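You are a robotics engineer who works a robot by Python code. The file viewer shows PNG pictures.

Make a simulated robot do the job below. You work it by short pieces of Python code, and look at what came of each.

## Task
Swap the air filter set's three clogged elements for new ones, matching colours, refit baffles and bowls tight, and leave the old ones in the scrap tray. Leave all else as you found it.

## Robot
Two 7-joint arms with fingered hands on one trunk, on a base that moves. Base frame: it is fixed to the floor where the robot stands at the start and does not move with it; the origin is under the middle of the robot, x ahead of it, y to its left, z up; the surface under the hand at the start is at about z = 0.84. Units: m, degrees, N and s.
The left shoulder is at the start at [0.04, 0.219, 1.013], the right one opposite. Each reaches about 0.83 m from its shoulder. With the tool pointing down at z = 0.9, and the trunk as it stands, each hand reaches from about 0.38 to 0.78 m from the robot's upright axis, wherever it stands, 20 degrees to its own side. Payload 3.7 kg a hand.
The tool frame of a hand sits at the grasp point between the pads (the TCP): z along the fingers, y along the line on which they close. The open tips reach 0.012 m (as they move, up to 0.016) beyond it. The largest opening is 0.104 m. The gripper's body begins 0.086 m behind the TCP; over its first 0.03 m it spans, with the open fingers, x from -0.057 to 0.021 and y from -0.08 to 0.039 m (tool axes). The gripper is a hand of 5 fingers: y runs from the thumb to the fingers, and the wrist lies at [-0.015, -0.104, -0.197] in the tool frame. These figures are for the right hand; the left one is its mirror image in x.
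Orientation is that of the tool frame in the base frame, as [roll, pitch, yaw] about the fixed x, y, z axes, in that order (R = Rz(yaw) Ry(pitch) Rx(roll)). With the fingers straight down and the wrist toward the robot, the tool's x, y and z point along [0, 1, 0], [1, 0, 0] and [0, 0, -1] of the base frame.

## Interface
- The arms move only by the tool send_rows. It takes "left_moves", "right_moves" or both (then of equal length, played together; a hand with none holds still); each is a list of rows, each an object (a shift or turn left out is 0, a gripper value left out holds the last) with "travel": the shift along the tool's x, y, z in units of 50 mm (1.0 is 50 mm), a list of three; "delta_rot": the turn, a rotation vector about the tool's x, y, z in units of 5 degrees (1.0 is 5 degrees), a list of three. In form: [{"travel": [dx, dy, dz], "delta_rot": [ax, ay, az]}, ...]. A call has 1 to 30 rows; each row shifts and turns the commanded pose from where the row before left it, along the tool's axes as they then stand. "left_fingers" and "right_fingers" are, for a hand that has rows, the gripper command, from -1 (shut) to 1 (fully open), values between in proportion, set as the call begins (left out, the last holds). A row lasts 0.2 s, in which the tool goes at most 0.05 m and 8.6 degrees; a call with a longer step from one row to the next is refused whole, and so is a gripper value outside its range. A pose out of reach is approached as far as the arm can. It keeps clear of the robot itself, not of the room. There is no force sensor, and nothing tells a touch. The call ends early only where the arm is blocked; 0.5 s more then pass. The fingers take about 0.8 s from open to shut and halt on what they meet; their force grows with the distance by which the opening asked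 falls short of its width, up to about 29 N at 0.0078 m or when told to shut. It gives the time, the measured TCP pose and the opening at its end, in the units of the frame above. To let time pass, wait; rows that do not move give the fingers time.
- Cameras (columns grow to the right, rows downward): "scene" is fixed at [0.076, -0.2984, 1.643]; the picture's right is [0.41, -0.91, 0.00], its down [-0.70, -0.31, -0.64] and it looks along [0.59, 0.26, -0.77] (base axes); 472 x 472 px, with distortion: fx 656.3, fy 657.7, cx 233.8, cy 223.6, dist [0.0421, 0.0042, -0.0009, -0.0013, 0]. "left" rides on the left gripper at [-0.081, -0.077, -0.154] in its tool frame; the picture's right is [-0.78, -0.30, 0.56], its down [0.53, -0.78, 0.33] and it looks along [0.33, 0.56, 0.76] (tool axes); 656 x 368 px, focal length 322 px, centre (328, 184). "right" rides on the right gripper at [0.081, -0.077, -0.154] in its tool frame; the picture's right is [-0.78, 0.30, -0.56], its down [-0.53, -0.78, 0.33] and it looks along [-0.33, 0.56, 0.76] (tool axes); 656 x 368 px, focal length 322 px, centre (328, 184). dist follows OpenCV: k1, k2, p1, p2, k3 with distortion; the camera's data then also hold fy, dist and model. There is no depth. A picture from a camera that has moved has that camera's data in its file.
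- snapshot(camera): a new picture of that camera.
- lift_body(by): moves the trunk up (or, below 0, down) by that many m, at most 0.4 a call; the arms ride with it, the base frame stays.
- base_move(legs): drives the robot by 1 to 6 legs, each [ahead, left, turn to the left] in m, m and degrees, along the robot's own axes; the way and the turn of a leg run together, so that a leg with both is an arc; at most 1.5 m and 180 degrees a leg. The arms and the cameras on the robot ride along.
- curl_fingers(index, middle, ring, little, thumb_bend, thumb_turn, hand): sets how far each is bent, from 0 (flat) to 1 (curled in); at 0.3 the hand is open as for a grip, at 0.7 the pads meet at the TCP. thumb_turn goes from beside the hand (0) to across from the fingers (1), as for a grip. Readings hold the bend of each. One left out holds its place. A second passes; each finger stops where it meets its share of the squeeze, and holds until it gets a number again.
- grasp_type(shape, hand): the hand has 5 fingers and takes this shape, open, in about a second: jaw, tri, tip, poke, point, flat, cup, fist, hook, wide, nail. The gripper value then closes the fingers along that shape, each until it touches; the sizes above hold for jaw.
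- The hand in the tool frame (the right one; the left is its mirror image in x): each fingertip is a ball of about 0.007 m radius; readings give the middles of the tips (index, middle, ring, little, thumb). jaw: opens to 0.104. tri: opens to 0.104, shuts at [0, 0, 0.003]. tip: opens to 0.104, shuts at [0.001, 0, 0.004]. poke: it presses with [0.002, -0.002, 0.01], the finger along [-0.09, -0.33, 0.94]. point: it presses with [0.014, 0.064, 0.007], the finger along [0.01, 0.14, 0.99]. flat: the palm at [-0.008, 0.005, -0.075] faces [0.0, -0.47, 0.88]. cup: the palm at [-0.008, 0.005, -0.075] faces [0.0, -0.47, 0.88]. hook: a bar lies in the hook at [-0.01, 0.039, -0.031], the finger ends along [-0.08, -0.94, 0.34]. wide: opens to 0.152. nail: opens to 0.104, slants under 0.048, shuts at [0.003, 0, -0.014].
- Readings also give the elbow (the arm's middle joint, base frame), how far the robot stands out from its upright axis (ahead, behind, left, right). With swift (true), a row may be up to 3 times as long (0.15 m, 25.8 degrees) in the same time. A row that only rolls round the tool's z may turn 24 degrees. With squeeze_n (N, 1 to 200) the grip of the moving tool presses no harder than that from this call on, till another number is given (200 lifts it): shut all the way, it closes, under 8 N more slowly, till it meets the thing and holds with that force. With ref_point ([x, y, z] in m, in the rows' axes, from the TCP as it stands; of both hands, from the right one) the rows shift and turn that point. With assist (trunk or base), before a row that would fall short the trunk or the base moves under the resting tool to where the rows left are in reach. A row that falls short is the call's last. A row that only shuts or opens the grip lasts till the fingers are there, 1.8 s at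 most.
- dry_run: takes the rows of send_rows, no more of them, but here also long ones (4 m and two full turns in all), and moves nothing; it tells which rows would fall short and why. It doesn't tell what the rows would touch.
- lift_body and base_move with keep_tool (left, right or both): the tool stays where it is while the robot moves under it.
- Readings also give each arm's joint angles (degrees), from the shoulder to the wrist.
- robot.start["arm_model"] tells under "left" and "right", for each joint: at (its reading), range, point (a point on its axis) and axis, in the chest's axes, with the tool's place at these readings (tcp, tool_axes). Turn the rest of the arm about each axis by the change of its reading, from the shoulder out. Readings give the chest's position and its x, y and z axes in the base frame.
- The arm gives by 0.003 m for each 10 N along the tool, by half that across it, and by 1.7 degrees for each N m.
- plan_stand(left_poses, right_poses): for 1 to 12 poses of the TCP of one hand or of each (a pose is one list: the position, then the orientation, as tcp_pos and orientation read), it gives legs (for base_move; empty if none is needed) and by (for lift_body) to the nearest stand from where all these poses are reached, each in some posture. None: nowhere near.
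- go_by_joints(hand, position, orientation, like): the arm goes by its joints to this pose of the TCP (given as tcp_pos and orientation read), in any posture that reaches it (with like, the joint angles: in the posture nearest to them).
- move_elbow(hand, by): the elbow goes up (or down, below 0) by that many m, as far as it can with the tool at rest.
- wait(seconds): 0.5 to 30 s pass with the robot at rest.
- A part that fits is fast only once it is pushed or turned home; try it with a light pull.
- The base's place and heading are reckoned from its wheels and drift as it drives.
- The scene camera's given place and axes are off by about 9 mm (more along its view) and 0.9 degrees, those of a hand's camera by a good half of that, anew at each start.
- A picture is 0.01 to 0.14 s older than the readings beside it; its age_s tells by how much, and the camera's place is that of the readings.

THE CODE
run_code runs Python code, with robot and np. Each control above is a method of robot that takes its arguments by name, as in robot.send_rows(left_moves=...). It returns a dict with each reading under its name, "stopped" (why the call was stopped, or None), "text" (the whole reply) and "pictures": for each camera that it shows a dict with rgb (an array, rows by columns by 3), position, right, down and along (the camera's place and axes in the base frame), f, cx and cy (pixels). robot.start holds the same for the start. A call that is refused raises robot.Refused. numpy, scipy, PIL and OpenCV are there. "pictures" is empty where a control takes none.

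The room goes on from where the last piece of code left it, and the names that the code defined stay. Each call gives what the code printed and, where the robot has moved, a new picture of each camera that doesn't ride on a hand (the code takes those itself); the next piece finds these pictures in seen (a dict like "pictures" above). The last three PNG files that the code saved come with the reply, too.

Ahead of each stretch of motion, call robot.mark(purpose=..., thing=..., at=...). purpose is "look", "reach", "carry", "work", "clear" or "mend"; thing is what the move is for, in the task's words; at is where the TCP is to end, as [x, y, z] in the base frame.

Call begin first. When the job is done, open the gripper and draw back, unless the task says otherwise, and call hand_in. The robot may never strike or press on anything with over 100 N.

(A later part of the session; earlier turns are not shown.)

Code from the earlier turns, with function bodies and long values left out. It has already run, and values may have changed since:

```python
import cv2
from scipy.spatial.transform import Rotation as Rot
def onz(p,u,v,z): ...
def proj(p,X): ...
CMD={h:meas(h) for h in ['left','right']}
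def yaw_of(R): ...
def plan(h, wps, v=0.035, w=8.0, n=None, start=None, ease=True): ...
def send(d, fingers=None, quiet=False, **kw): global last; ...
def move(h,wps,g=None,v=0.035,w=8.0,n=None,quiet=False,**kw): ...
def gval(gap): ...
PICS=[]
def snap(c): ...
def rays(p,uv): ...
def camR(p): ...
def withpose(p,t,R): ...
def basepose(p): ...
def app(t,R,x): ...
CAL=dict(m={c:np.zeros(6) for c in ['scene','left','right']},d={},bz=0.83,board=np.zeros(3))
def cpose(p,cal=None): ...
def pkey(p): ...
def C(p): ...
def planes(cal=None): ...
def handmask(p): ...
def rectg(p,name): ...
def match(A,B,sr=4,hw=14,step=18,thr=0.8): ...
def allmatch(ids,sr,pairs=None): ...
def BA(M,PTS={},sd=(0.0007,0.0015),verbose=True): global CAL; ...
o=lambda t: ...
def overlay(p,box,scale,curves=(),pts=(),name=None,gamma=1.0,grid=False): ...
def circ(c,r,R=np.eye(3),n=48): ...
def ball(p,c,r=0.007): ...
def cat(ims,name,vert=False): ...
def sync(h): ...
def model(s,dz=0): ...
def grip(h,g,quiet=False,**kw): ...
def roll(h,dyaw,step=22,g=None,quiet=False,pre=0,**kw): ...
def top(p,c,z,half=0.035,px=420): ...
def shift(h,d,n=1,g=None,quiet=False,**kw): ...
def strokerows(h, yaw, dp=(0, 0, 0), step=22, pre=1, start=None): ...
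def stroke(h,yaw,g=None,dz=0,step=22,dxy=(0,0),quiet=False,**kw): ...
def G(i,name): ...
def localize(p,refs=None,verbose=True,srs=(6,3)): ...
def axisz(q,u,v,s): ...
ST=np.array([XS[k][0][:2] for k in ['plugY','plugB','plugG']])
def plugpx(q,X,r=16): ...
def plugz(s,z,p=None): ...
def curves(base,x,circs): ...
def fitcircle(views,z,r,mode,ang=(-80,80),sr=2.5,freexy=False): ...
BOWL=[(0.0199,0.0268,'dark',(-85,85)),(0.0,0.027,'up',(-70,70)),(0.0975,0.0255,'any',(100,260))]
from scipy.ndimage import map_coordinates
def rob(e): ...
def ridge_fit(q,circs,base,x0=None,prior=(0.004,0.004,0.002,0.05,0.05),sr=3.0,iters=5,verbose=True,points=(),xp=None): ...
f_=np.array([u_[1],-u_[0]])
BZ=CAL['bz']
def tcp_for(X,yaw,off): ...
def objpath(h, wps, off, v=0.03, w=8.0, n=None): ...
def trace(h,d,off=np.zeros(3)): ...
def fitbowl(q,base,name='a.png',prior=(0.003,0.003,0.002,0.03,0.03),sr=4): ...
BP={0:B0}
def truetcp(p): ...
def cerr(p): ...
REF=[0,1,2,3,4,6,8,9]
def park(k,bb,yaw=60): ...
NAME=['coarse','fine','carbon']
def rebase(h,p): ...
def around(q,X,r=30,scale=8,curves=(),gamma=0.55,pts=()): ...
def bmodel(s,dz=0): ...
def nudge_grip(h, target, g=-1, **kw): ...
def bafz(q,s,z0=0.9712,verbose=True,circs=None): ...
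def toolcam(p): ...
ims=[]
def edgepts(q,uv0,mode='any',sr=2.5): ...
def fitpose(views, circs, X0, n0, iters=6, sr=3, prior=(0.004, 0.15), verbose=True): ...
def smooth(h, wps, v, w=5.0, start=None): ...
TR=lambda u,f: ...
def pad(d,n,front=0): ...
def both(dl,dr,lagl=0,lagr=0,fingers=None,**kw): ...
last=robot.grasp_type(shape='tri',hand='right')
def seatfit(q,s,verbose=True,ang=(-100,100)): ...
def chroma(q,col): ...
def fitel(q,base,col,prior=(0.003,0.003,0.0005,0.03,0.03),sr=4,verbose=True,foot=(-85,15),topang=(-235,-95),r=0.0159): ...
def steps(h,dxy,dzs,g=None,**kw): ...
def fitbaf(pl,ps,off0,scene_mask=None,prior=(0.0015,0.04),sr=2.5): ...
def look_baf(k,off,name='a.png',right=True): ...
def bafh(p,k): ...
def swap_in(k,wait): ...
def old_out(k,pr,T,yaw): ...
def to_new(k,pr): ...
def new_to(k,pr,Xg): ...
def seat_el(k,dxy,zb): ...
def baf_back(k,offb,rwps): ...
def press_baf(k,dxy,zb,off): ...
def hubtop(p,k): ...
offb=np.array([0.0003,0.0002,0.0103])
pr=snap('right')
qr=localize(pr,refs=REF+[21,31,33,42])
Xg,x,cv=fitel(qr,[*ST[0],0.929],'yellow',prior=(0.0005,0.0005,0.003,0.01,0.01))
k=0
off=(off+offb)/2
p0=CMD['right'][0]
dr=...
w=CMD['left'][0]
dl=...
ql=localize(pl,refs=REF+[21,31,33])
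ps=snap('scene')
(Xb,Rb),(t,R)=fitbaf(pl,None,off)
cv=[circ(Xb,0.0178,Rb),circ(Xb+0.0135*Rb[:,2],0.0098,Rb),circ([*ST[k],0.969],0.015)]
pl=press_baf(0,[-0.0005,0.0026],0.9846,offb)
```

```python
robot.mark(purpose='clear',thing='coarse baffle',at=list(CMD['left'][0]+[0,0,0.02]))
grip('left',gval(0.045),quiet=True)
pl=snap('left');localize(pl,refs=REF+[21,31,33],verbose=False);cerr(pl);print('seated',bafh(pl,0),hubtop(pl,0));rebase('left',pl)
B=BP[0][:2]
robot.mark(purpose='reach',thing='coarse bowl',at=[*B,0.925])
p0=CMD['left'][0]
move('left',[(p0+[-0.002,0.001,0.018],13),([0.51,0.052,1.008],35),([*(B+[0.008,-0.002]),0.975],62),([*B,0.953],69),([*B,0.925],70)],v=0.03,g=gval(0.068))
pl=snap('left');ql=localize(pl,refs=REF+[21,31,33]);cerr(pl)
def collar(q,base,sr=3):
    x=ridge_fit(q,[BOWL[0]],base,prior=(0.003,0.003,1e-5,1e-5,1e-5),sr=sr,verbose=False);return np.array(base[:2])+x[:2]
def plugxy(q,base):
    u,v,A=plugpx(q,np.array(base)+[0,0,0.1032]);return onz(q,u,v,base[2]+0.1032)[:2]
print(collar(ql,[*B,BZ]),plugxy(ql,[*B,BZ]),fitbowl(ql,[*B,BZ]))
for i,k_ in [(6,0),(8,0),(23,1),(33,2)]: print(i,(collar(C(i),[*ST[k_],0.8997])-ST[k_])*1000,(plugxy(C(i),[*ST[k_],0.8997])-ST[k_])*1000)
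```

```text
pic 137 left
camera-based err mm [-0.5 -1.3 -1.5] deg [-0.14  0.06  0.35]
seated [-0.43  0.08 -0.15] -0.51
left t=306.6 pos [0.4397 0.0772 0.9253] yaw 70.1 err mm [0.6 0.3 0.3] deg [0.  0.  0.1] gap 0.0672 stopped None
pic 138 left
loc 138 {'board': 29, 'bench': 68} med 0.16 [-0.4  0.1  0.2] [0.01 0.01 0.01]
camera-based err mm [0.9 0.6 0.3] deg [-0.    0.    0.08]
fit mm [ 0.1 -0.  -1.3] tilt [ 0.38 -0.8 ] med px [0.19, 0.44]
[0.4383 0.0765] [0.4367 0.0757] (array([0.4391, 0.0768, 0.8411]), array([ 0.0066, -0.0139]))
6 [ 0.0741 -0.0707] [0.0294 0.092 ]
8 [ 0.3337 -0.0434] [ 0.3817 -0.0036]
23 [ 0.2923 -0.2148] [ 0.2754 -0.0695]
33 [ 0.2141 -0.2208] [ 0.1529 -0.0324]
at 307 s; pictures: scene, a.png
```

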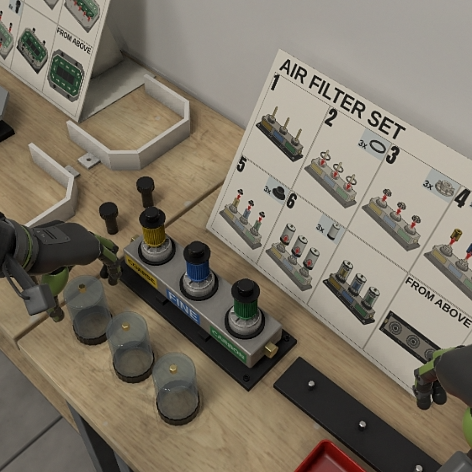

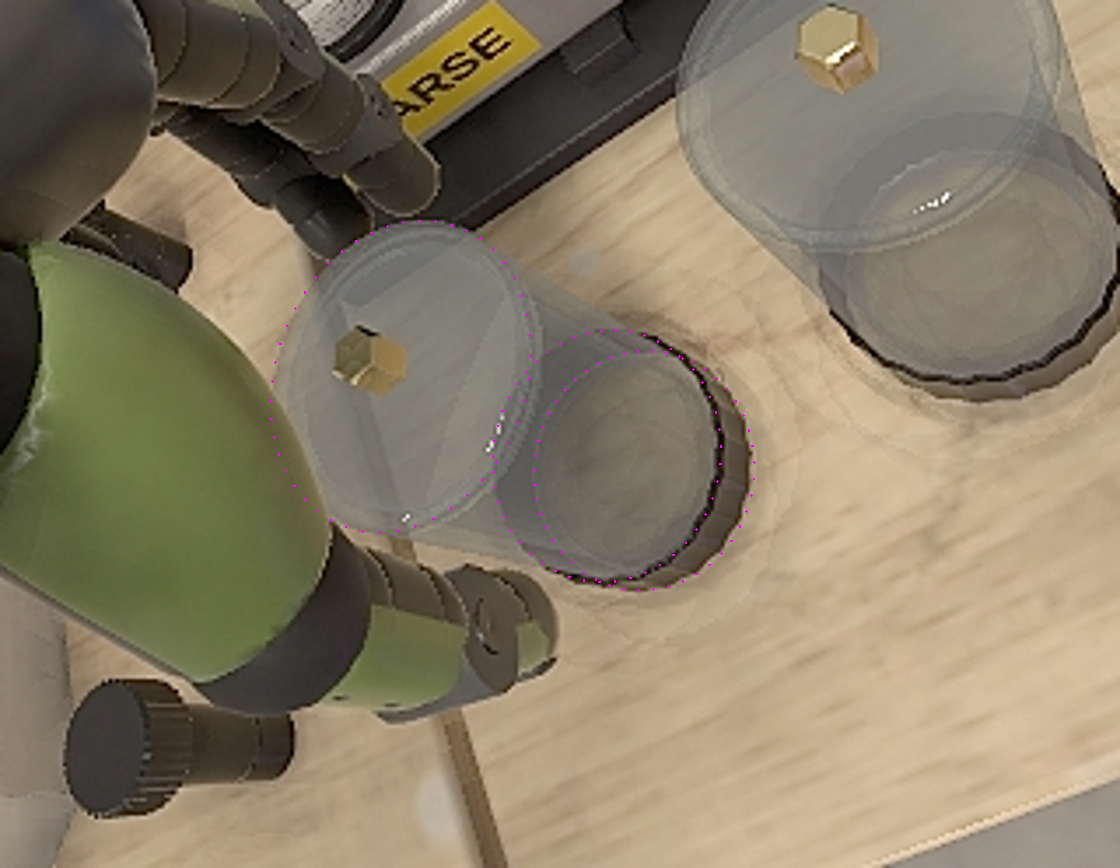

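```python
qs=C(131)
for k_,i in [(0,138),(1,32),(2,43)]:
    b=np.array([*BP[k_][:2],0.941]);u1,v1,_=plugpx(C(i),b)
    u,v=proj(qs,b);a=around(qs,b,14,14,gamma=0.8,pts=[b]);print(k_,int(u)-14,int(v)-14,u1,v1)
    if k_==0: ims=[]
    ims.append(a)
for k_,i in [(0,138),(1,32),(2,43)]:
    b=np.array([*BP[k_][:2],0.941]);u,v=proj(C(i),b);ims.append(around(C(i),b,20,9.8,gamma=0.8,pts=[b]));print(int(u)-20,int(v)-20)
cat([cat(ims[:3],'t.png'),cat(ims[3:],'t.png')],'a.png',True)
for k_,i in [(0,138),(1,32),(2,43)]:
    V=[(C(i),BP[k_][:2]),(qs,BP[k_][:2])]+([(C(66),BP[k_][:2]),(C(120),BP[k_][:2])] if k_==2 else [(C(66),BP[k_][:2]),(C(138),BP[k_][:2])] if k_==1 else [])
    print(k_,'line',fitcircle(V,0.859,0.0268,'dark',(-80,80),3,True),'foot',fitcircle(V,0.8425,0.027,'up',(-80,80),2,True))
```

```text
0 68 275 306.0750431091657 223.33976654728744
1 111 313 305.84671367309915 226.25941365660563
2 159 355 304.1686632439627 224.33556759840275
287 204
286 206
285 204
0 line (array([0.858 , 0.027 , 0.0009, 0.0005]), 0.17) foot (array([0.8436, 0.0272, 0.0001, 0.0001]), 0.15)
1 line (array([0.859 , 0.0268, 0.0001, 0.0001]), 0.18) foot (array([ 0.8438,  0.0272, -0.0003,  0.    ]), 0.18)
2 line (array([ 0.8592,  0.0268,  0.    , -0.0001]), 0.18) foot (array([ 0.8438,  0.0274,  0.0001, -0.0001]), 0.14)
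at 307 s; pictures: t.png, a.png
```

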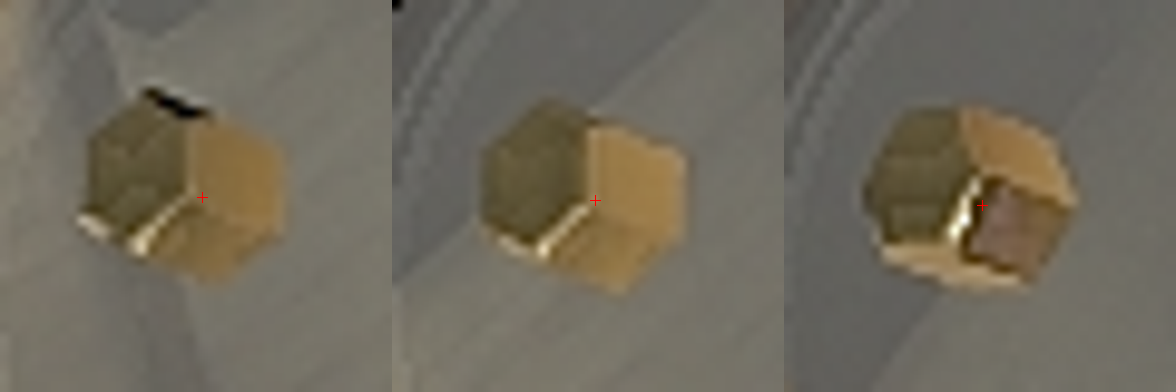

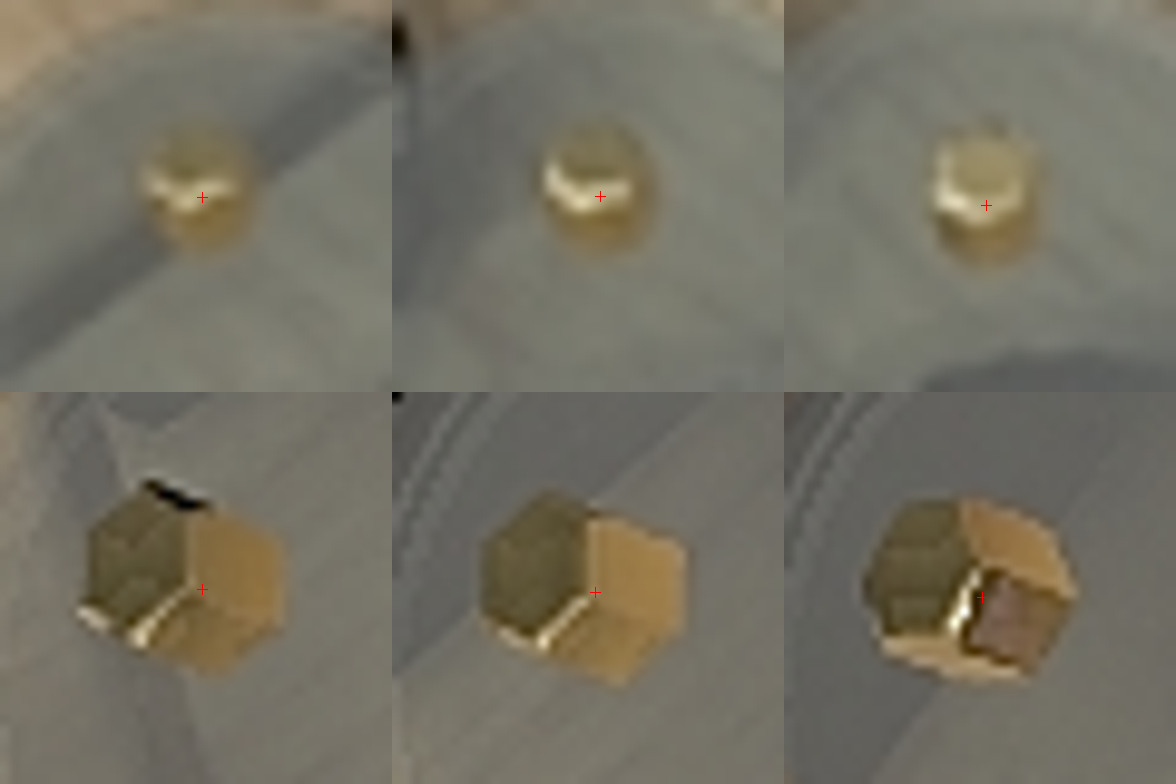

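```python
ZBENCH=0.8391
def bowl_state(p,xy,zb):
    q=C(p);c=collar(q,[*xy,zb],4);pg=plugxy(q,[*xy,zb]);return c,pg
def bowl_to(k,pl,B,yaw_end,yaw_mid):
    rebase('left',pl)
    nudge_grip('left',[*B,0.9222],squeeze_n=15);print(last['left_fingertips'])
    pl=snap('left');localize(pl,refs=REF+[21,31,33,42],verbose=False);cerr(pl)
    t,R=truetcp(pl);c,pg=bowl_state(pl,B,ZBENCH);print('collar',c,'plug',pg)
    off=R.T@(np.array([*c,ZBENCH])-t);print('off',off)
    y0=yaw_of(CMD['left'][1]);s=ST[k];Y=lambda a:y0+(yaw_mid-y0)*a
    robot.mark(purpose='carry',thing=NAME[k]+' bowl',at=list(tcp_for([*s,0.9057],yaw_end,off)))
    d=objpath('left',[([*c,0.87],Y(0.05)),([*(c-0.012*f_),0.94],Y(0.3)),([*(s+0.055*f_),0.995],Y(0.7)),([*(s+0.002*f_),0.997],yaw_mid)],off,v=0.03)
    t=robot.dry_run(left_moves=d[0])['text'];assert t.startswith('every'),t
    send({'left':d})
    pl=snap('left');ql=localize(pl,refs=REF+[21,31,33,42]);cerr(pl);t,R=truetcp(pl);zb=t[2]-off[2]
    c,pg=bowl_state(pl,(t+R@off)[:2],zb);print('zb',zb,'collar',(c-s)*1000,'plug',(pg-s)*1000,last['left_fingertips'])
    ps=snap('scene');cv=[circ([*c,zb+0.0199],0.0268),circ([*c,zb+0.004],0.027),circ([*pg,zb+0.0975],0.0255)]
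    cat([overlay(ql,(240,150,460,340),4,cv,gamma=0.7),around(C(ps),[*s,1.02],55,6.9,cv,gamma=0.7)],'a.png')
    return pl,off,c,pg,zb
pl,off,c,pg,zb=bowl_to(0,pl,np.array([0.4395,0.0772]),150,120)
```

```text
left t=308.1 pos [0.4373 0.0761 0.9222] yaw 70.1 err mm [-2.2 -1.1  0. ] deg [0.03 0.09 0.1 ] gap 0.0437 stopped None
[[-0.0097, 0.0293, 0.0041], [0.0091, 0.0285, 0.0043], [0.0258, -0.007, -0.0581], [0.0357, -0.0082, -0.064], [-0.0004, -0.0303, 0.0027]]
pic 139 left
camera-based err mm [-0.5 -0.3 -0.1] deg [ 0.06 -0.02  0.1 ]
collar [0.4391 0.0766] plug [0.4386 0.0766]
off [-0.0004  0.0001  0.083 ]
left t=310.4 pos [0.5571 0.0362 1.0794] yaw 120.4 err mm [-0.8 -0.6 -0.6] deg [0.12 0.19 0.4 ] gap 0.0417 stopped None
pic 140 left
loc 140 {'board': 482, 'bench': 55} med 0.08 [-0.5 -0.5  0.5] [ 0.08  0.05 -0.09]
camera-based err mm [ 0.1 -0.1 -0.6] deg [0.06 0.07 0.4 ]
zb 0.9963677847587366 collar [-2.0342  0.5306] plug [-2.7468 -0.0217] [[-0.0093, 0.0292, 0.0038], [0.0086, 0.0278, 0.0046], [0.025, -0.005, -0.0653], [0.0367, -0.0065, -0.0703], [0.0, -0.0314, 0.0027]]
pic 141 scene
at 310 s; pictures: scene, a.png
```

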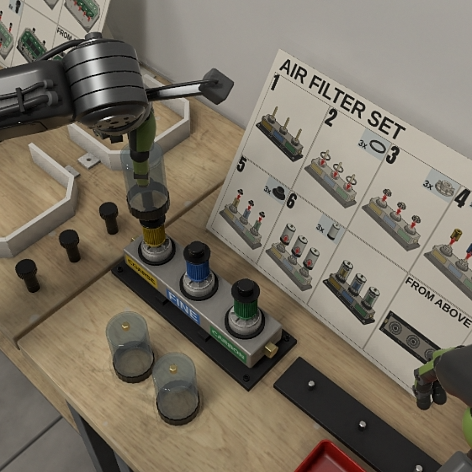

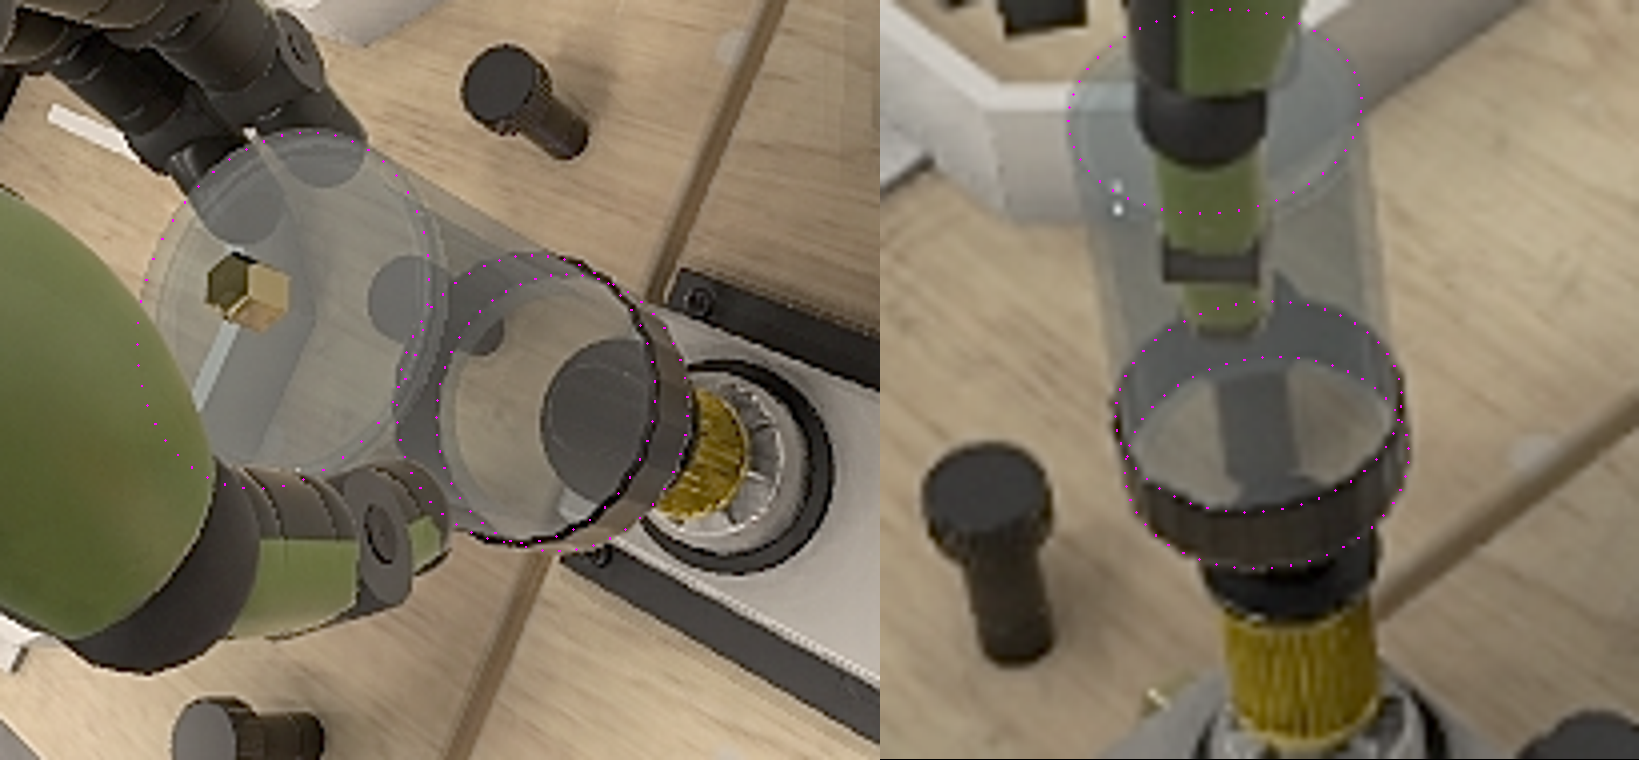

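```python
def bowl_down(k,pl,c,zb,yaw_end):
    s=ST[k];t,R=truetcp(pl);off=R.T@(np.array([*c,zb])-t);rebase('left',pl);y0=yaw_of(CMD['left'][1])
    d=objpath('left',[([*s,0.985],y0+(yaw_end-y0)*0.15),([*s,0.95],y0+(yaw_end-y0)*0.65),([*s,0.916],yaw_end)],off,v=0.016)
    send({'left':d})
    pl=snap('left');ql=localize(pl,refs=REF+[21,31,33,42]);cerr(pl);t,R=truetcp(pl);zb=t[2]-off[2]
    c,pg=bowl_state(pl,(t+R@off)[:2],zb);print('zb',zb,'collar',(c-s)*1000,'plug',(pg-s)*1000,last['left_fingertips'],last['left_joint angles'])
    ps=snap('scene');cv=[circ([*s,zb+0.0199],0.0268),circ([*s,zb+0.004],0.027),circ([*s,0.9003],0.027)]
    print('scene collar',(collar(C(ps),[*s,zb])-s)*1000)
    cat([overlay(ql,(240,150,460,340),4,cv,gamma=0.7),around(C(ps),[*s,0.935],38,10,cv,gamma=0.7)],'a.png')
    return pl,c,zb
pl,c,zb=bowl_down(0,pl,c,zb,150)
```

```text
left t=312.5 pos [0.5589 0.0372 0.999 ] yaw 150.6 err mm [-0.9  1.1 -0. ] deg [ 0.04 -0.14  0.6 ] gap 0.0417 stopped None
pic 142 left
loc 142 {'board': 152, 'bench': 98} med 0.11 [ 0.3 -0.1  0.5] [0.05 0.03 0.02]
camera-based err mm [-0.5  1.3 -0.5] deg [ 0.04 -0.17  0.55]
zb 0.9154531554851886 collar [0.2561 0.8478] plug [-0.5328  0.1867] [[-0.0093, 0.0292, 0.0038], [0.0086, 0.0278, 0.0046], [0.0249, -0.005, -0.0662], [0.0367, -0.0065, -0.0703], [-0.0009, -0.0308, 0.0032]] [124.7, -2.5, -112.2, 59.8, 96.7, -104.7, 111.4]
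pic 143 scene
scene collar [-0.0322  0.7371]
at 313 s; pictures: scene, a.png
```

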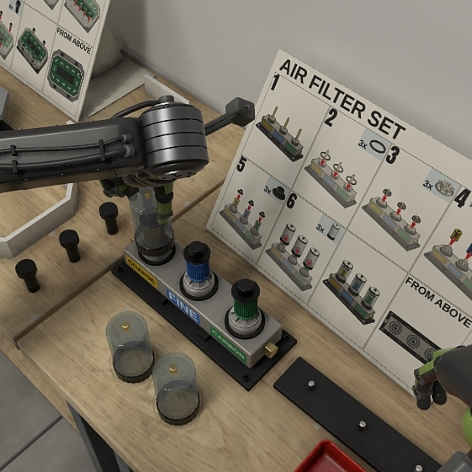

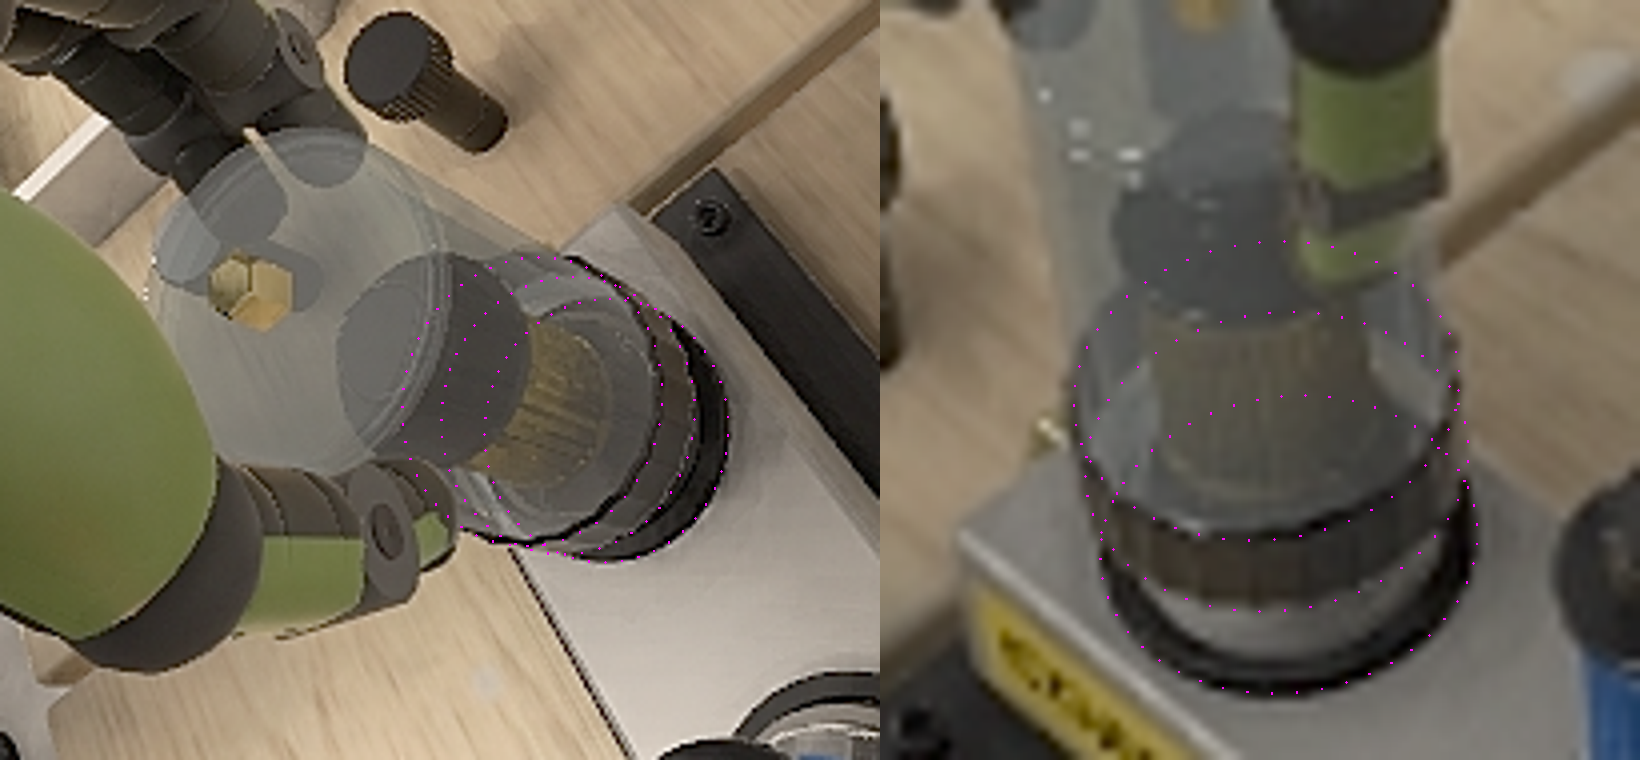

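```python
def bowlz(k,zg,p=None):
    p=p or snap('left');q=localize(p,refs=REF+[21,31,33,42],verbose=False);s=ST[k]
    u,v,A=plugpx(q,[*s,zg+0.1032]);z,lat=axisz(q,u,v,s)
    x=ridge_fit(q,[BOWL[0]],[*s,zg],prior=(1e-5,1e-5,0.005,1e-5,1e-5),sr=3,verbose=False)
    print('above seat: by plug %.1f (side %.1f), by collar %.1f mm'%((z-1.0026)*1000,np.linalg.norm(lat),(zg+x[2]-0.8997)*1000),'thumb',last['left_fingertips'][4]);return z-0.1029,p
robot.mark(purpose='work',thing='coarse bowl',at=[*ST[0],0.9827])
steps('left',[-0.0001,-0.0008],[-0.003,-0.003,-0.003,-0.0023])
z,pl=bowlz(0,0.9057);cerr(pl)
overlay(C(pl),(240,150,460,340),4,[circ([*ST[0],0.9057+0.0199],0.0268)],gamma=0.7,name='a.png');
```

```text
left t=313.6 pos [0.5594 0.0358 0.9892] yaw 150.6 err mm [-0.3  0.5  1.5] deg [-0.01 -0.22  0.6 ] gap 0.0417 stopped None
pic 144 left
above seat: by plug 6.2 (side 0.2), by collar 6.3 mm thumb [-0.001, -0.03, 0.0036]
camera-based err mm [-0.3  1.3  0.9] deg [-0.01 -0.23  0.57]
at 314 s; pictures: scene, a.png
```

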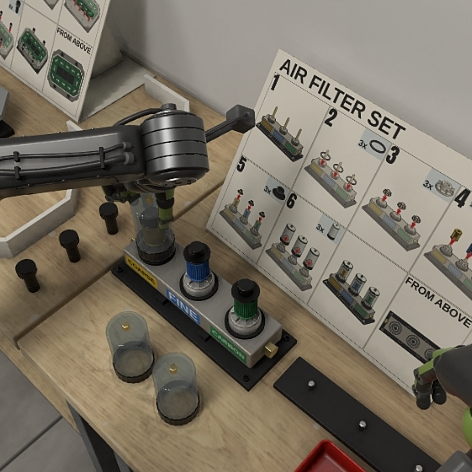

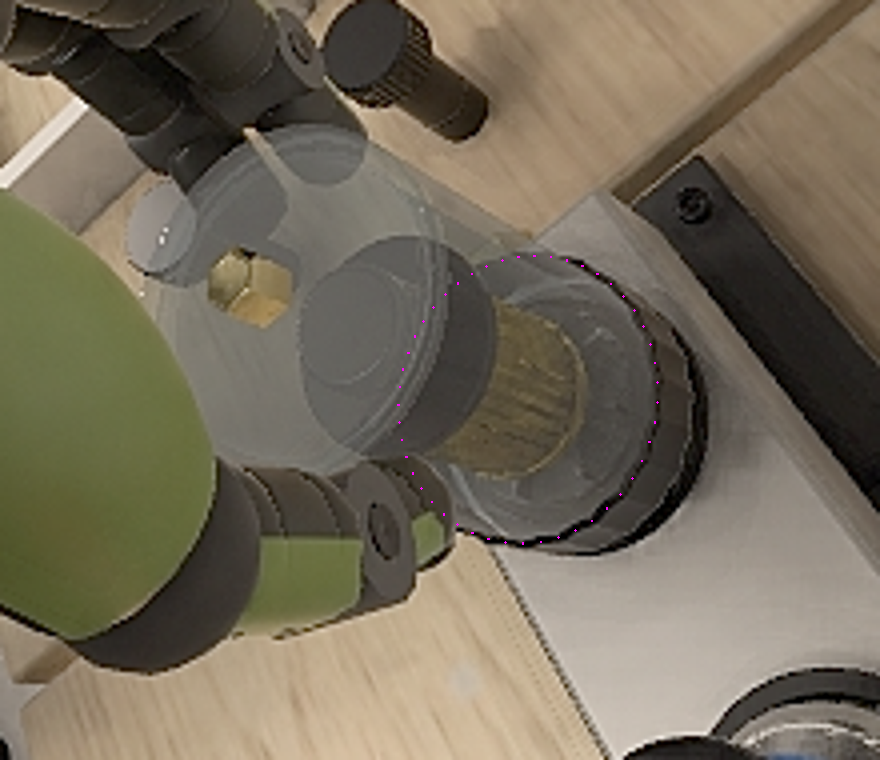

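```python
stroke('left',-15,dz=-0.001,step=20)
z,pl=bowlz(0,0.905);cerr(pl)
overlay(C(pl),(240,150,460,340),4,[circ([*ST[0],z+0.0199],0.0268)],gamma=0.7,name='a.png');
```

```text
left t=315.9 pos [0.5597 0.0344 0.9886] yaw -15.0 err mm [ 0.  -0.9  1.9] deg [-0.07  0.12  0.  ] gap 0.0417 stopped None
pic 145 left
above seat: by plug 5.4 (side 0.1), by collar 5.5 mm thumb [0.0002, -0.03, 0.0022]
camera-based err mm [-0.2 -0.2  1.1] deg [-0.1   0.21  0.11]
at 316 s; pictures: scene, a.png
```

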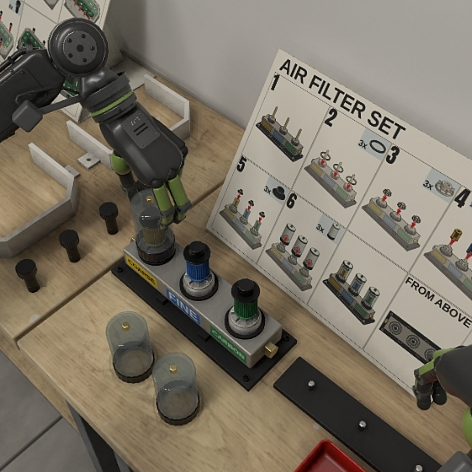

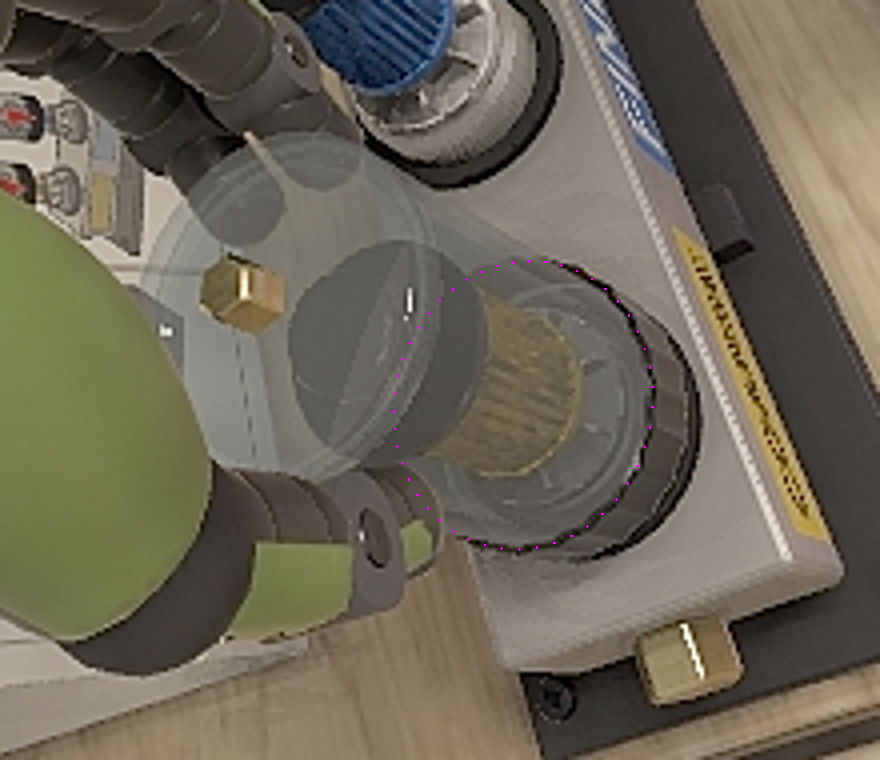

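```python
def screw(k,n,hi,lo,z,tot):
    for i in range(n):
        stroke('left',hi,g=gval(0.064),quiet=True)
        stroke('left',lo,g=-1,dz=-0.002*(hi-lo)/360,squeeze_n=16,quiet=True);tot+=hi-lo
        print(tot,end=' ');z2,pl=bowlz(k,z-0.001);cerr(pl)
        if last['stopped'] or z-z2<0.0003: print('check');break
        z=z2
    return z2,tot,pl
z,tot,pl=screw(0,5,155,-15,z,165)
overlay(C(pl),(240,150,460,340),4,[circ([*ST[0],z+0.0199],0.0268)],gamma=0.7,name='a.png');
```

```text
335 pic 146 left
above seat: by plug 4.4 (side 0.1), by collar 4.3 mm thumb [0.0023, -0.031, 0.0038]
camera-based err mm [ 0.2 -0.6  0.1] deg [-0.41  0.22  0.1 ]
505 pic 147 left
above seat: by plug 3.6 (side 0.1), by collar 3.3 mm thumb [0.0012, -0.0314, 0.0033]
camera-based err mm [ 0.3 -0.  -0.1] deg [-0.39  0.22  0.23]
675 pic 148 left
above seat: by plug 2.6 (side 0.0), by collar 2.4 mm thumb [0.0018, -0.0308, 0.0027]
camera-based err mm [ 0.9 -0.3  0.6] deg [-0.33 -0.28  0.23]
845 pic 149 left
above seat: by plug 1.6 (side 0.1), by collar 1.3 mm thumb [0.0011, -0.0306, 0.003]
camera-based err mm [ 0.5 -0.1 -0.1] deg [-0.31  0.03  0.09]
1015 pic 150 left
above seat: by plug 0.5 (side 0.2), by collar 0.5 mm thumb [0.0011, -0.0313, 0.0033]
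camera-based err mm [ 0.2 -0.3  0.5] deg [-0.44  0.26  0.28]
at 349 s; pictures: scene, a.png
```

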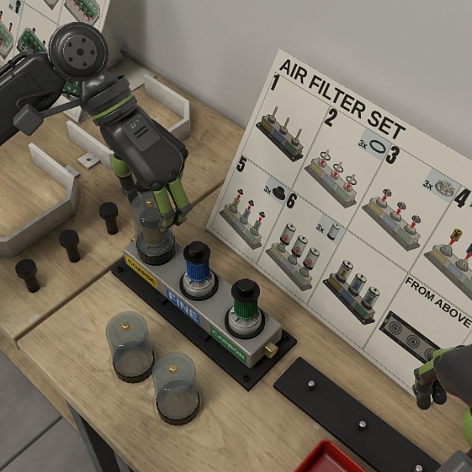

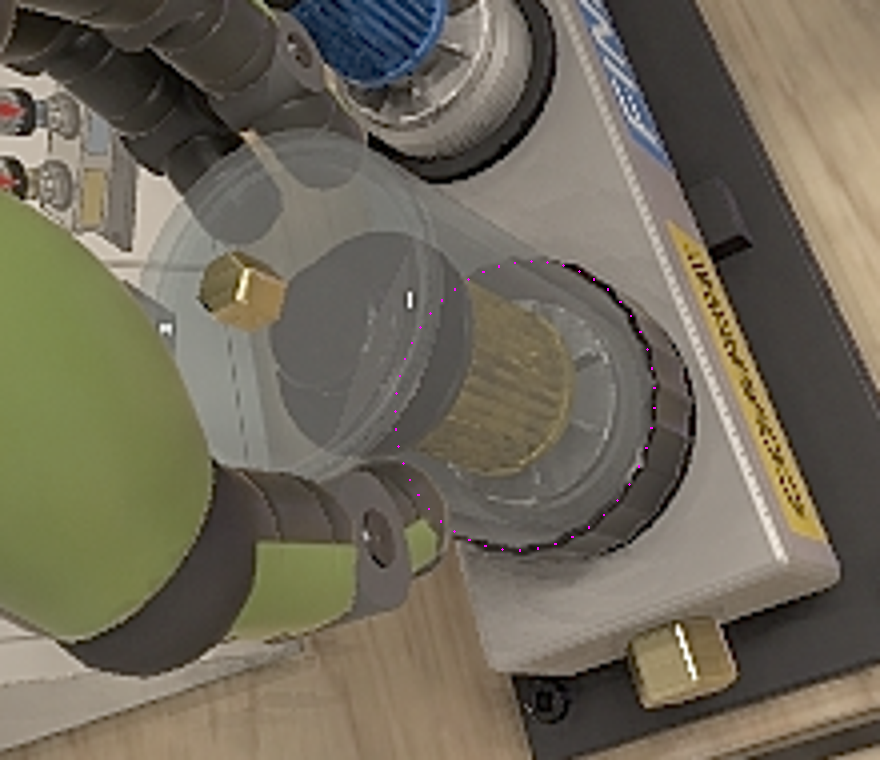

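```python
def plugang(p,k,zb=0.8997,show=False):
    q=C(p);s=ST[k];a=np.asarray(q['rgb']).astype(np.float32)
    g=cv2.GaussianBlur(np.log(a+15),(0,0),0.5);best=[]
    u,v,_=plugpx(q,[*s,zb+0.1032]);c0=onz(q,u,v,zb+0.1032);a0=np.arctan2(*(q['position'][:2]-s)[::-1])
    def edges(th,r=0.0045,h=0.0046):
        A=np.radians(th+60*np.arange(7));V=np.c_[r*np.cos(A),r*np.sin(A),np.zeros(7)];T=c0+V+[0,0,h];Bm=c0+V-[0,0,h];E=[]
        for i in range(6):
            E.append((T[i],T[i+1]))
            if np.cos(A[i]+np.pi/6-a0)>0.1: E.append((Bm[i],Bm[i+1]))
            if np.cos(A[i]-a0)>-0.4: E.append((T[i],Bm[i]))
        return E
    for th in np.arange(0,60,1.0):
        sc=[]
        for P0,P1 in edges(th):
            U=proj(q,P0+np.linspace(0.12,0.88,7)[:,None]*(P1-P0));t=U[-1]-U[0];t/=np.linalg.norm(t);n=np.array([-t[1],t[0]])
            I=lambda Q:np.stack([map_coordinates(g[...,c],[Q[:,1]-0.5,Q[:,0]-0.5],order=1) for c in range(3)],1)
            sc.append(np.sqrt(np.linalg.norm(I(U+0.9*n)-I(U-0.9*n),axis=1)).mean())
        best.append(np.mean(sc))
    best=np.array(best);from scipy.ndimage import gaussian_filter1d
    th=float(np.argmax(gaussian_filter1d(best,2.5,mode='wrap')))
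    if show: return th,around(q,c0,16,9,[P0+np.linspace(0,1,6)[:,None]*(P1-P0) for P0,P1 in edges(th)],gamma=0.8)
    return th
res=[plugang(PICS[i],k_,z_,True) for i,k_,z_ in [(6,0,0.8997),(8,0,0.8999),(23,1,0.8997),(33,2,0.8997),(149,0,0.9013),(150,0,0.9002)]]
print([r[0] for r in res]);cat([r[1] for r in res],'b.png')
stroke('left',125,g=gval(0.064),quiet=True)
stroke('left',70,g=-1,dz=-0.0003,squeeze_n=29,step=16)
z,pl=bowlz(0,0.9);cerr(pl);th,im=plugang(pl,0,z,True);print(th);im.save('a.png')
```

```text
[36.0, 18.0, 49.0, 50.0, 32.0, 33.0]
left t=354.0 pos [0.5607 0.0366 0.9821] yaw 70.4 err mm [1.  1.3 0.4] deg [-0.13 -0.06  0.4 ] gap 0.0371 stopped None
pic 151 left
above seat: by plug 0.4 (side 0.1), by collar 0.6 mm thumb [-0.0006, -0.0286, 0.0026]
camera-based err mm [0.6 1.8 0.6] deg [-0.17 -0.06  0.37]
45.0
at 354 s; pictures: scene, b.png, a.png
```

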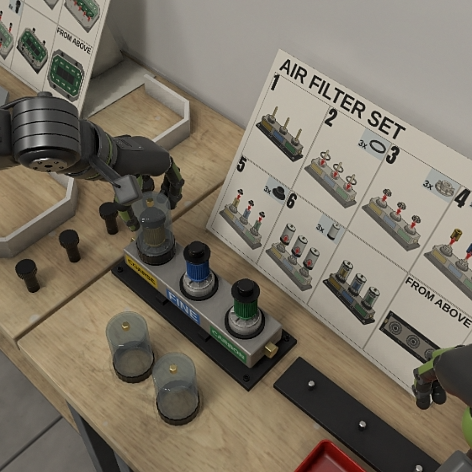

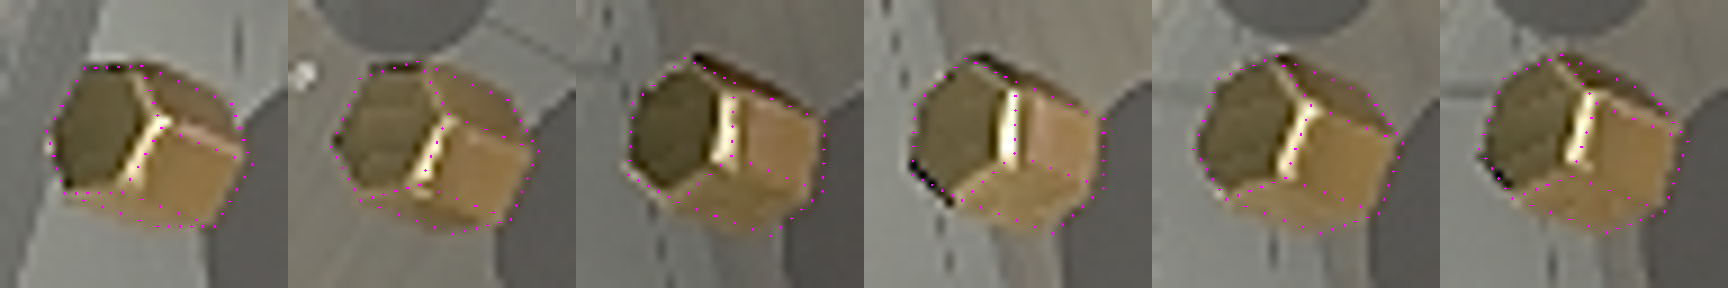

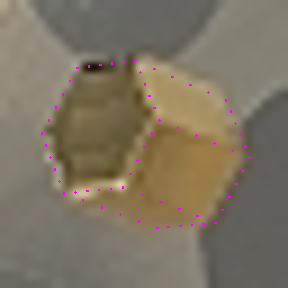

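```python
def yawerr(p):
    t,R=truetcp(p);return np.degrees(Rot.from_matrix(R@CMD['left'][1].T).as_rotvec())[2],(t-CMD['left'][0])*1000
def tighten(k,step=12,n=6,thr=0.7):
    ims=[around(C(PICS[-1]),[*ST[k],1.003],16,8,gamma=0.8)];y0,e0=yawerr(PICS[-1])
    for i in range(n):
        roll('left',-step,6.1,quiet=True);p=snap('left');localize(p,refs=REF+[21,31,33,42],verbose=False);y,e=yawerr(p)
        print('yaw',round(yaw_of(CMD['left'][1])),'give %.2f'%(y-y0),(e-e0).round(1),np.array(last['left_fingertips'])[[0,1,4],0]*1000,last['stopped'])
        ims.append(around(C(p),[*ST[k],1.003],16,8,gamma=0.8))
        if y-y0>thr or np.linalg.norm((e-e0)[:2])>3 or last['stopped']: break
    cat(ims,'a.png');return y0,e0
y0,e0=tighten(0)
```

```text
pic 152 left
yaw 58 give 0.08 [ 0.6  0.6 -0.1] [-8.9  9.2 -2.2] None
pic 153 left
yaw 46 give 0.85 [ 2.   0.9 -0.1] [-7.5  9.3 -4.2] None
at 356 s; pictures: scene, a.png
```

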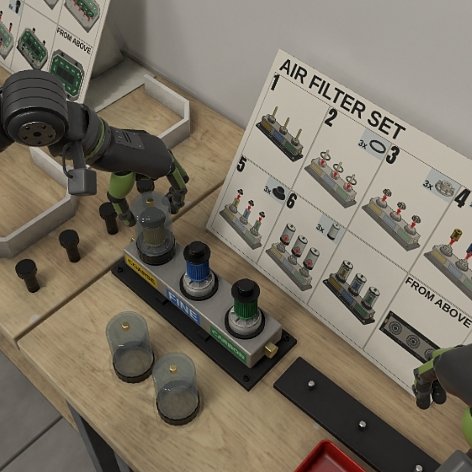

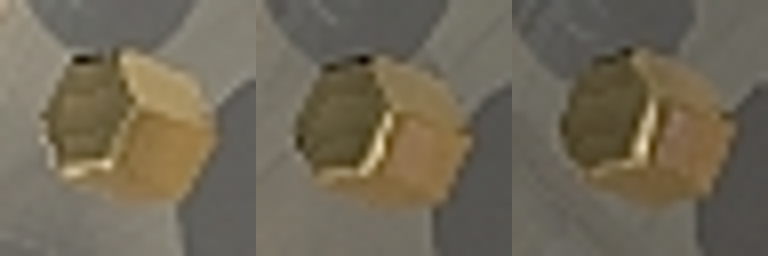

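```python
roll('left',-8,4.1,quiet=True);p=snap('left');localize(p,refs=REF+[21,31,33,42],verbose=False);y,e=yawerr(p)
print('give %.2f'%(y-y0),(e-e0).round(1),np.array(last['left_fingertips'])[[0,1,4]]*1000)
def plugtop(p,k):
    q=C(p);u,v,_=plugpx(q,[*ST[k],1.003]);c=onz(q,u,v,1.0029);return top(p,c[:2],1.0075,0.008,340)
cat([plugtop(PICS[i],0) for i in (6,151,152,153,p['id'])],'a.png');bowlz(0,0.8997,p);
```

```text
pic 154 left
give 1.03 [ 1.  -0.3 -0.1] [[ -7.5  29.    2.8]
 [ 10.2  27.    4. ]
 [ -1.3 -28.9   2.6]]
above seat: by plug 0.4 (side 0.0), by collar 0.4 mm thumb [-0.0013, -0.0289, 0.0026]
at 357 s; pictures: scene, a.png
```

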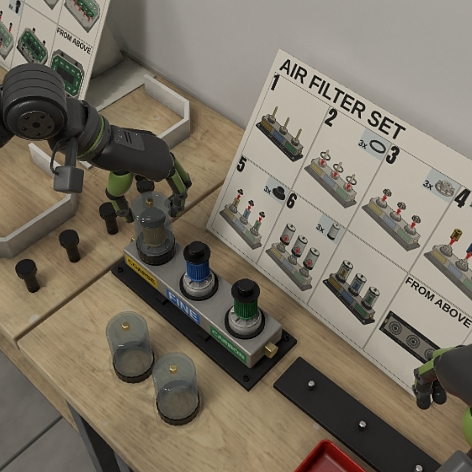

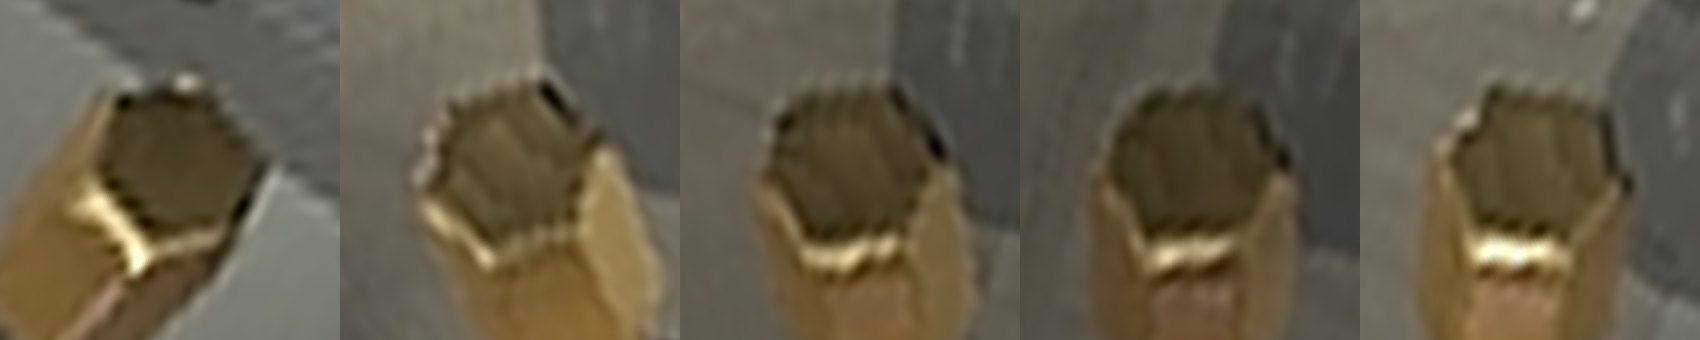

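```python
ims=[plugtop(p,0)]
for i in range(3):
    roll('left',-8,4.1,quiet=True);p=snap('left');localize(p,refs=REF+[21,31,33,42],verbose=False);y,e=yawerr(p)
    print(round(yaw_of(CMD['left'][1])),'give %.2f'%(y-y0),(e-e0).round(1),(np.array(last['left_fingertips'])[[0,1,4]]*1000).ravel(),last['stopped']);ims.append(plugtop(p,0));bowlz(0,0.8997,p)
    if y-y0>1.6 or np.linalg.norm((e-e0)[:2])>3.5 or last['stopped']: break
cat(ims,'a.png');
```

```text
pic 155 left
30 give 1.56 [ 2.   0.1 -0.2] [ -7.5  29.    2.8  10.2  27.    4.   -1.3 -28.9   2.6] None
above seat: by plug 0.3 (side 0.1), by collar 0.4 mm thumb [-0.0013, -0.0289, 0.0026]
pic 156 left
22 give 1.77 [ 3.1  0.3 -0.5] [ -7.5  29.    2.8  10.1  25.8   4.   -1.3 -28.9   2.6] None
above seat: by plug -0.2 (side 0.1), by collar -0.4 mm thumb [-0.0013, -0.0289, 0.0026]
at 358 s; pictures: scene, a.png
```

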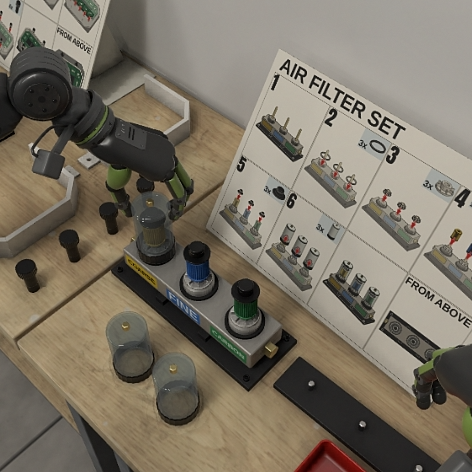

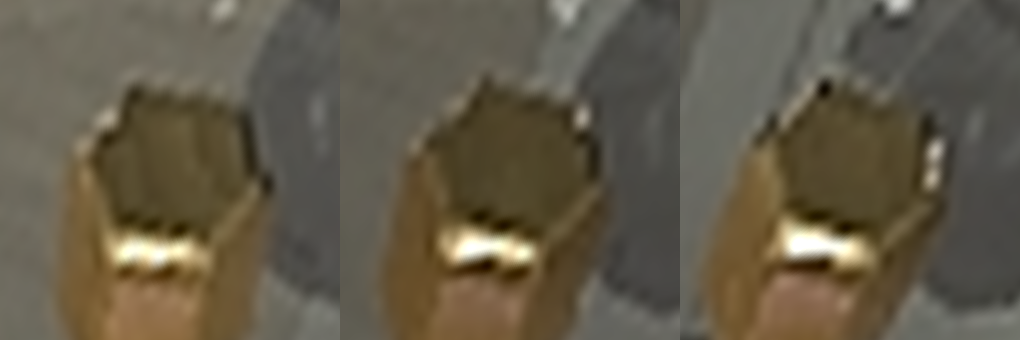

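```python
robot.mark(purpose='clear',thing='coarse bowl',at=list(CMD['left'][0]+[0,0,0.035]))
grip('left',gval(0.066),quiet=True)
pl=snap('left');localize(pl,refs=REF+[21,31,33,42],verbose=False);cerr(pl);bowlz(0,0.8997,pl)
cat([plugtop(p,0),plugtop(pl,0)],'a.png');
for i in [6,7]: 
    if i not in CAL['d']: localize(PICS[i],verbose=False)
    bowlz(0,0.8997,PICS[i])
```

```text
pic 157 left
camera-based err mm [-1.1  0.2  0.3] deg [0.08 0.12 0.25]
above seat: by plug 0.2 (side 0.1), by collar 0.2 mm thumb [-0.0001, -0.041, 0.0031]
above seat: by plug 0.3 (side 0.1), by collar 0.2 mm thumb [-0.0001, -0.041, 0.0031]
above seat: by plug 0.3 (side 0.1), by collar 0.3 mm thumb [-0.0001, -0.041, 0.0031]
at 359 s; pictures: scene, a.png
```

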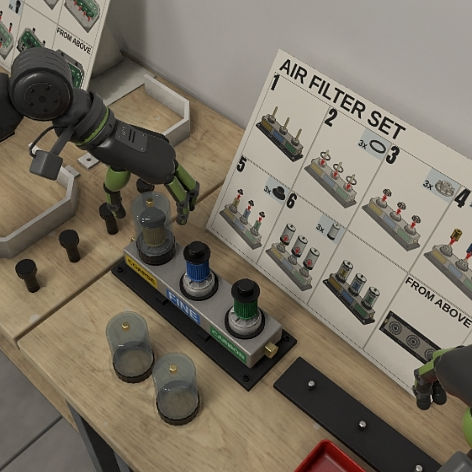

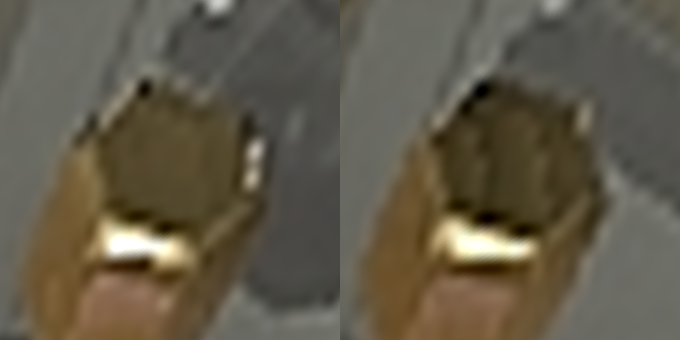

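```python
def reach_bowl(k,pl,yaw):
    rebase('left',pl);B=BP[k][:2];p0=CMD['left'][0];y0=yaw_of(CMD['left'][1]);Y=lambda a:y0+(yaw-y0)*a
    robot.mark(purpose='reach',thing=NAME[k]+' bowl',at=[*B,0.9222])
    dn=(B-p0[:2])/np.linalg.norm(B-p0[:2])
    d=plan('left',[([*(p0[:2]+0.001*dn),1.018],Y(0.03)),([*(p0[:2]+0.055*dn),1.03],Y(0.35)),([*(B-0.012*dn),0.98],Y(0.85)),([*B,0.953],Y(0.98)),([*B,0.9222],yaw)],v=0.03)
    t=robot.dry_run(left_moves=d[0])['text'];assert t.startswith('every'),t
    send({'left':d})
    pl=snap('left');ql=localize(pl,refs=REF+[21,31,33,42]);cerr(pl)
    c,pg=bowl_state(pl,B,ZBENCH);print(c,pg,B);assert np.linalg.norm(c-B)<0.003
    return pl,c
pl,c=reach_bowl(1,pl,70)
pl,off,c,pg,zb=bowl_to(1,pl,c,148,115)
```

```text
left t=361.9 pos [ 0.4141 -0.0031  0.9221] yaw 70.3 err mm [ 2.4 -0.5 -0.1] deg [ 0.28 -0.1   0.3 ] gap 0.0673 stopped None
pic 158 left
loc 158 {'board': 136, 'bench': 350} med 0.15 [ 1.5  1.  -0.5] [ 0.06  0.03 -0.1 ]
camera-based err mm [ 0.7 -1.  -0.9] deg [ 0.17 -0.13  0.33]
[ 0.412  -0.0025] [ 0.4118 -0.0026] [ 0.4117 -0.0026]
left t=363.4 pos [ 0.4134 -0.003   0.9231] yaw 70.3 err mm [ 1.4 -0.5  0.9] deg [ 0.28 -0.1   0.3 ] gap 0.0443 stopped None
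[[-0.0084, 0.0276, 0.004], [0.0087, 0.0283, 0.0043], [0.0256, -0.007, -0.0576], [0.036, -0.0082, -0.0636], [-0.0002, -0.0326, 0.0033]]
pic 159 left
camera-based err mm [ 0.7 -0.1  0.5] deg [ 0.2  -0.1   0.32]
collar [ 0.4119 -0.0026] plug [ 0.4118 -0.0025]
off [-0.0006 -0.0008  0.0836]
left t=365.7 pos [ 0.5294 -0.0443  1.083 ] yaw 115.5 err mm [ 0.5 -1.   2.4] deg [0.23 0.22 0.5 ] gap 0.0423 stopped None
pic 160 left
loc 160 {'board': 1069, 'bench': 42} med 0.08 [0.5 0.1 0.9] [ 0.07 -0.05  0.01]
camera-based err mm [ 1.  -0.8  1.6] deg [0.28 0.15 0.47]
zb 0.9985517576465974 collar [-0.9057 -0.0462] plug [-0.9502  0.2384] [[-0.0084, 0.0276, 0.004], [0.0087, 0.0283, 0.0043], [0.0252, -0.0053, -0.065], [0.0368, -0.0058, -0.0703], [-0.0002, -0.0326, 0.0033]]
pic 161 scene
at 366 s; pictures: scene, a.png
```

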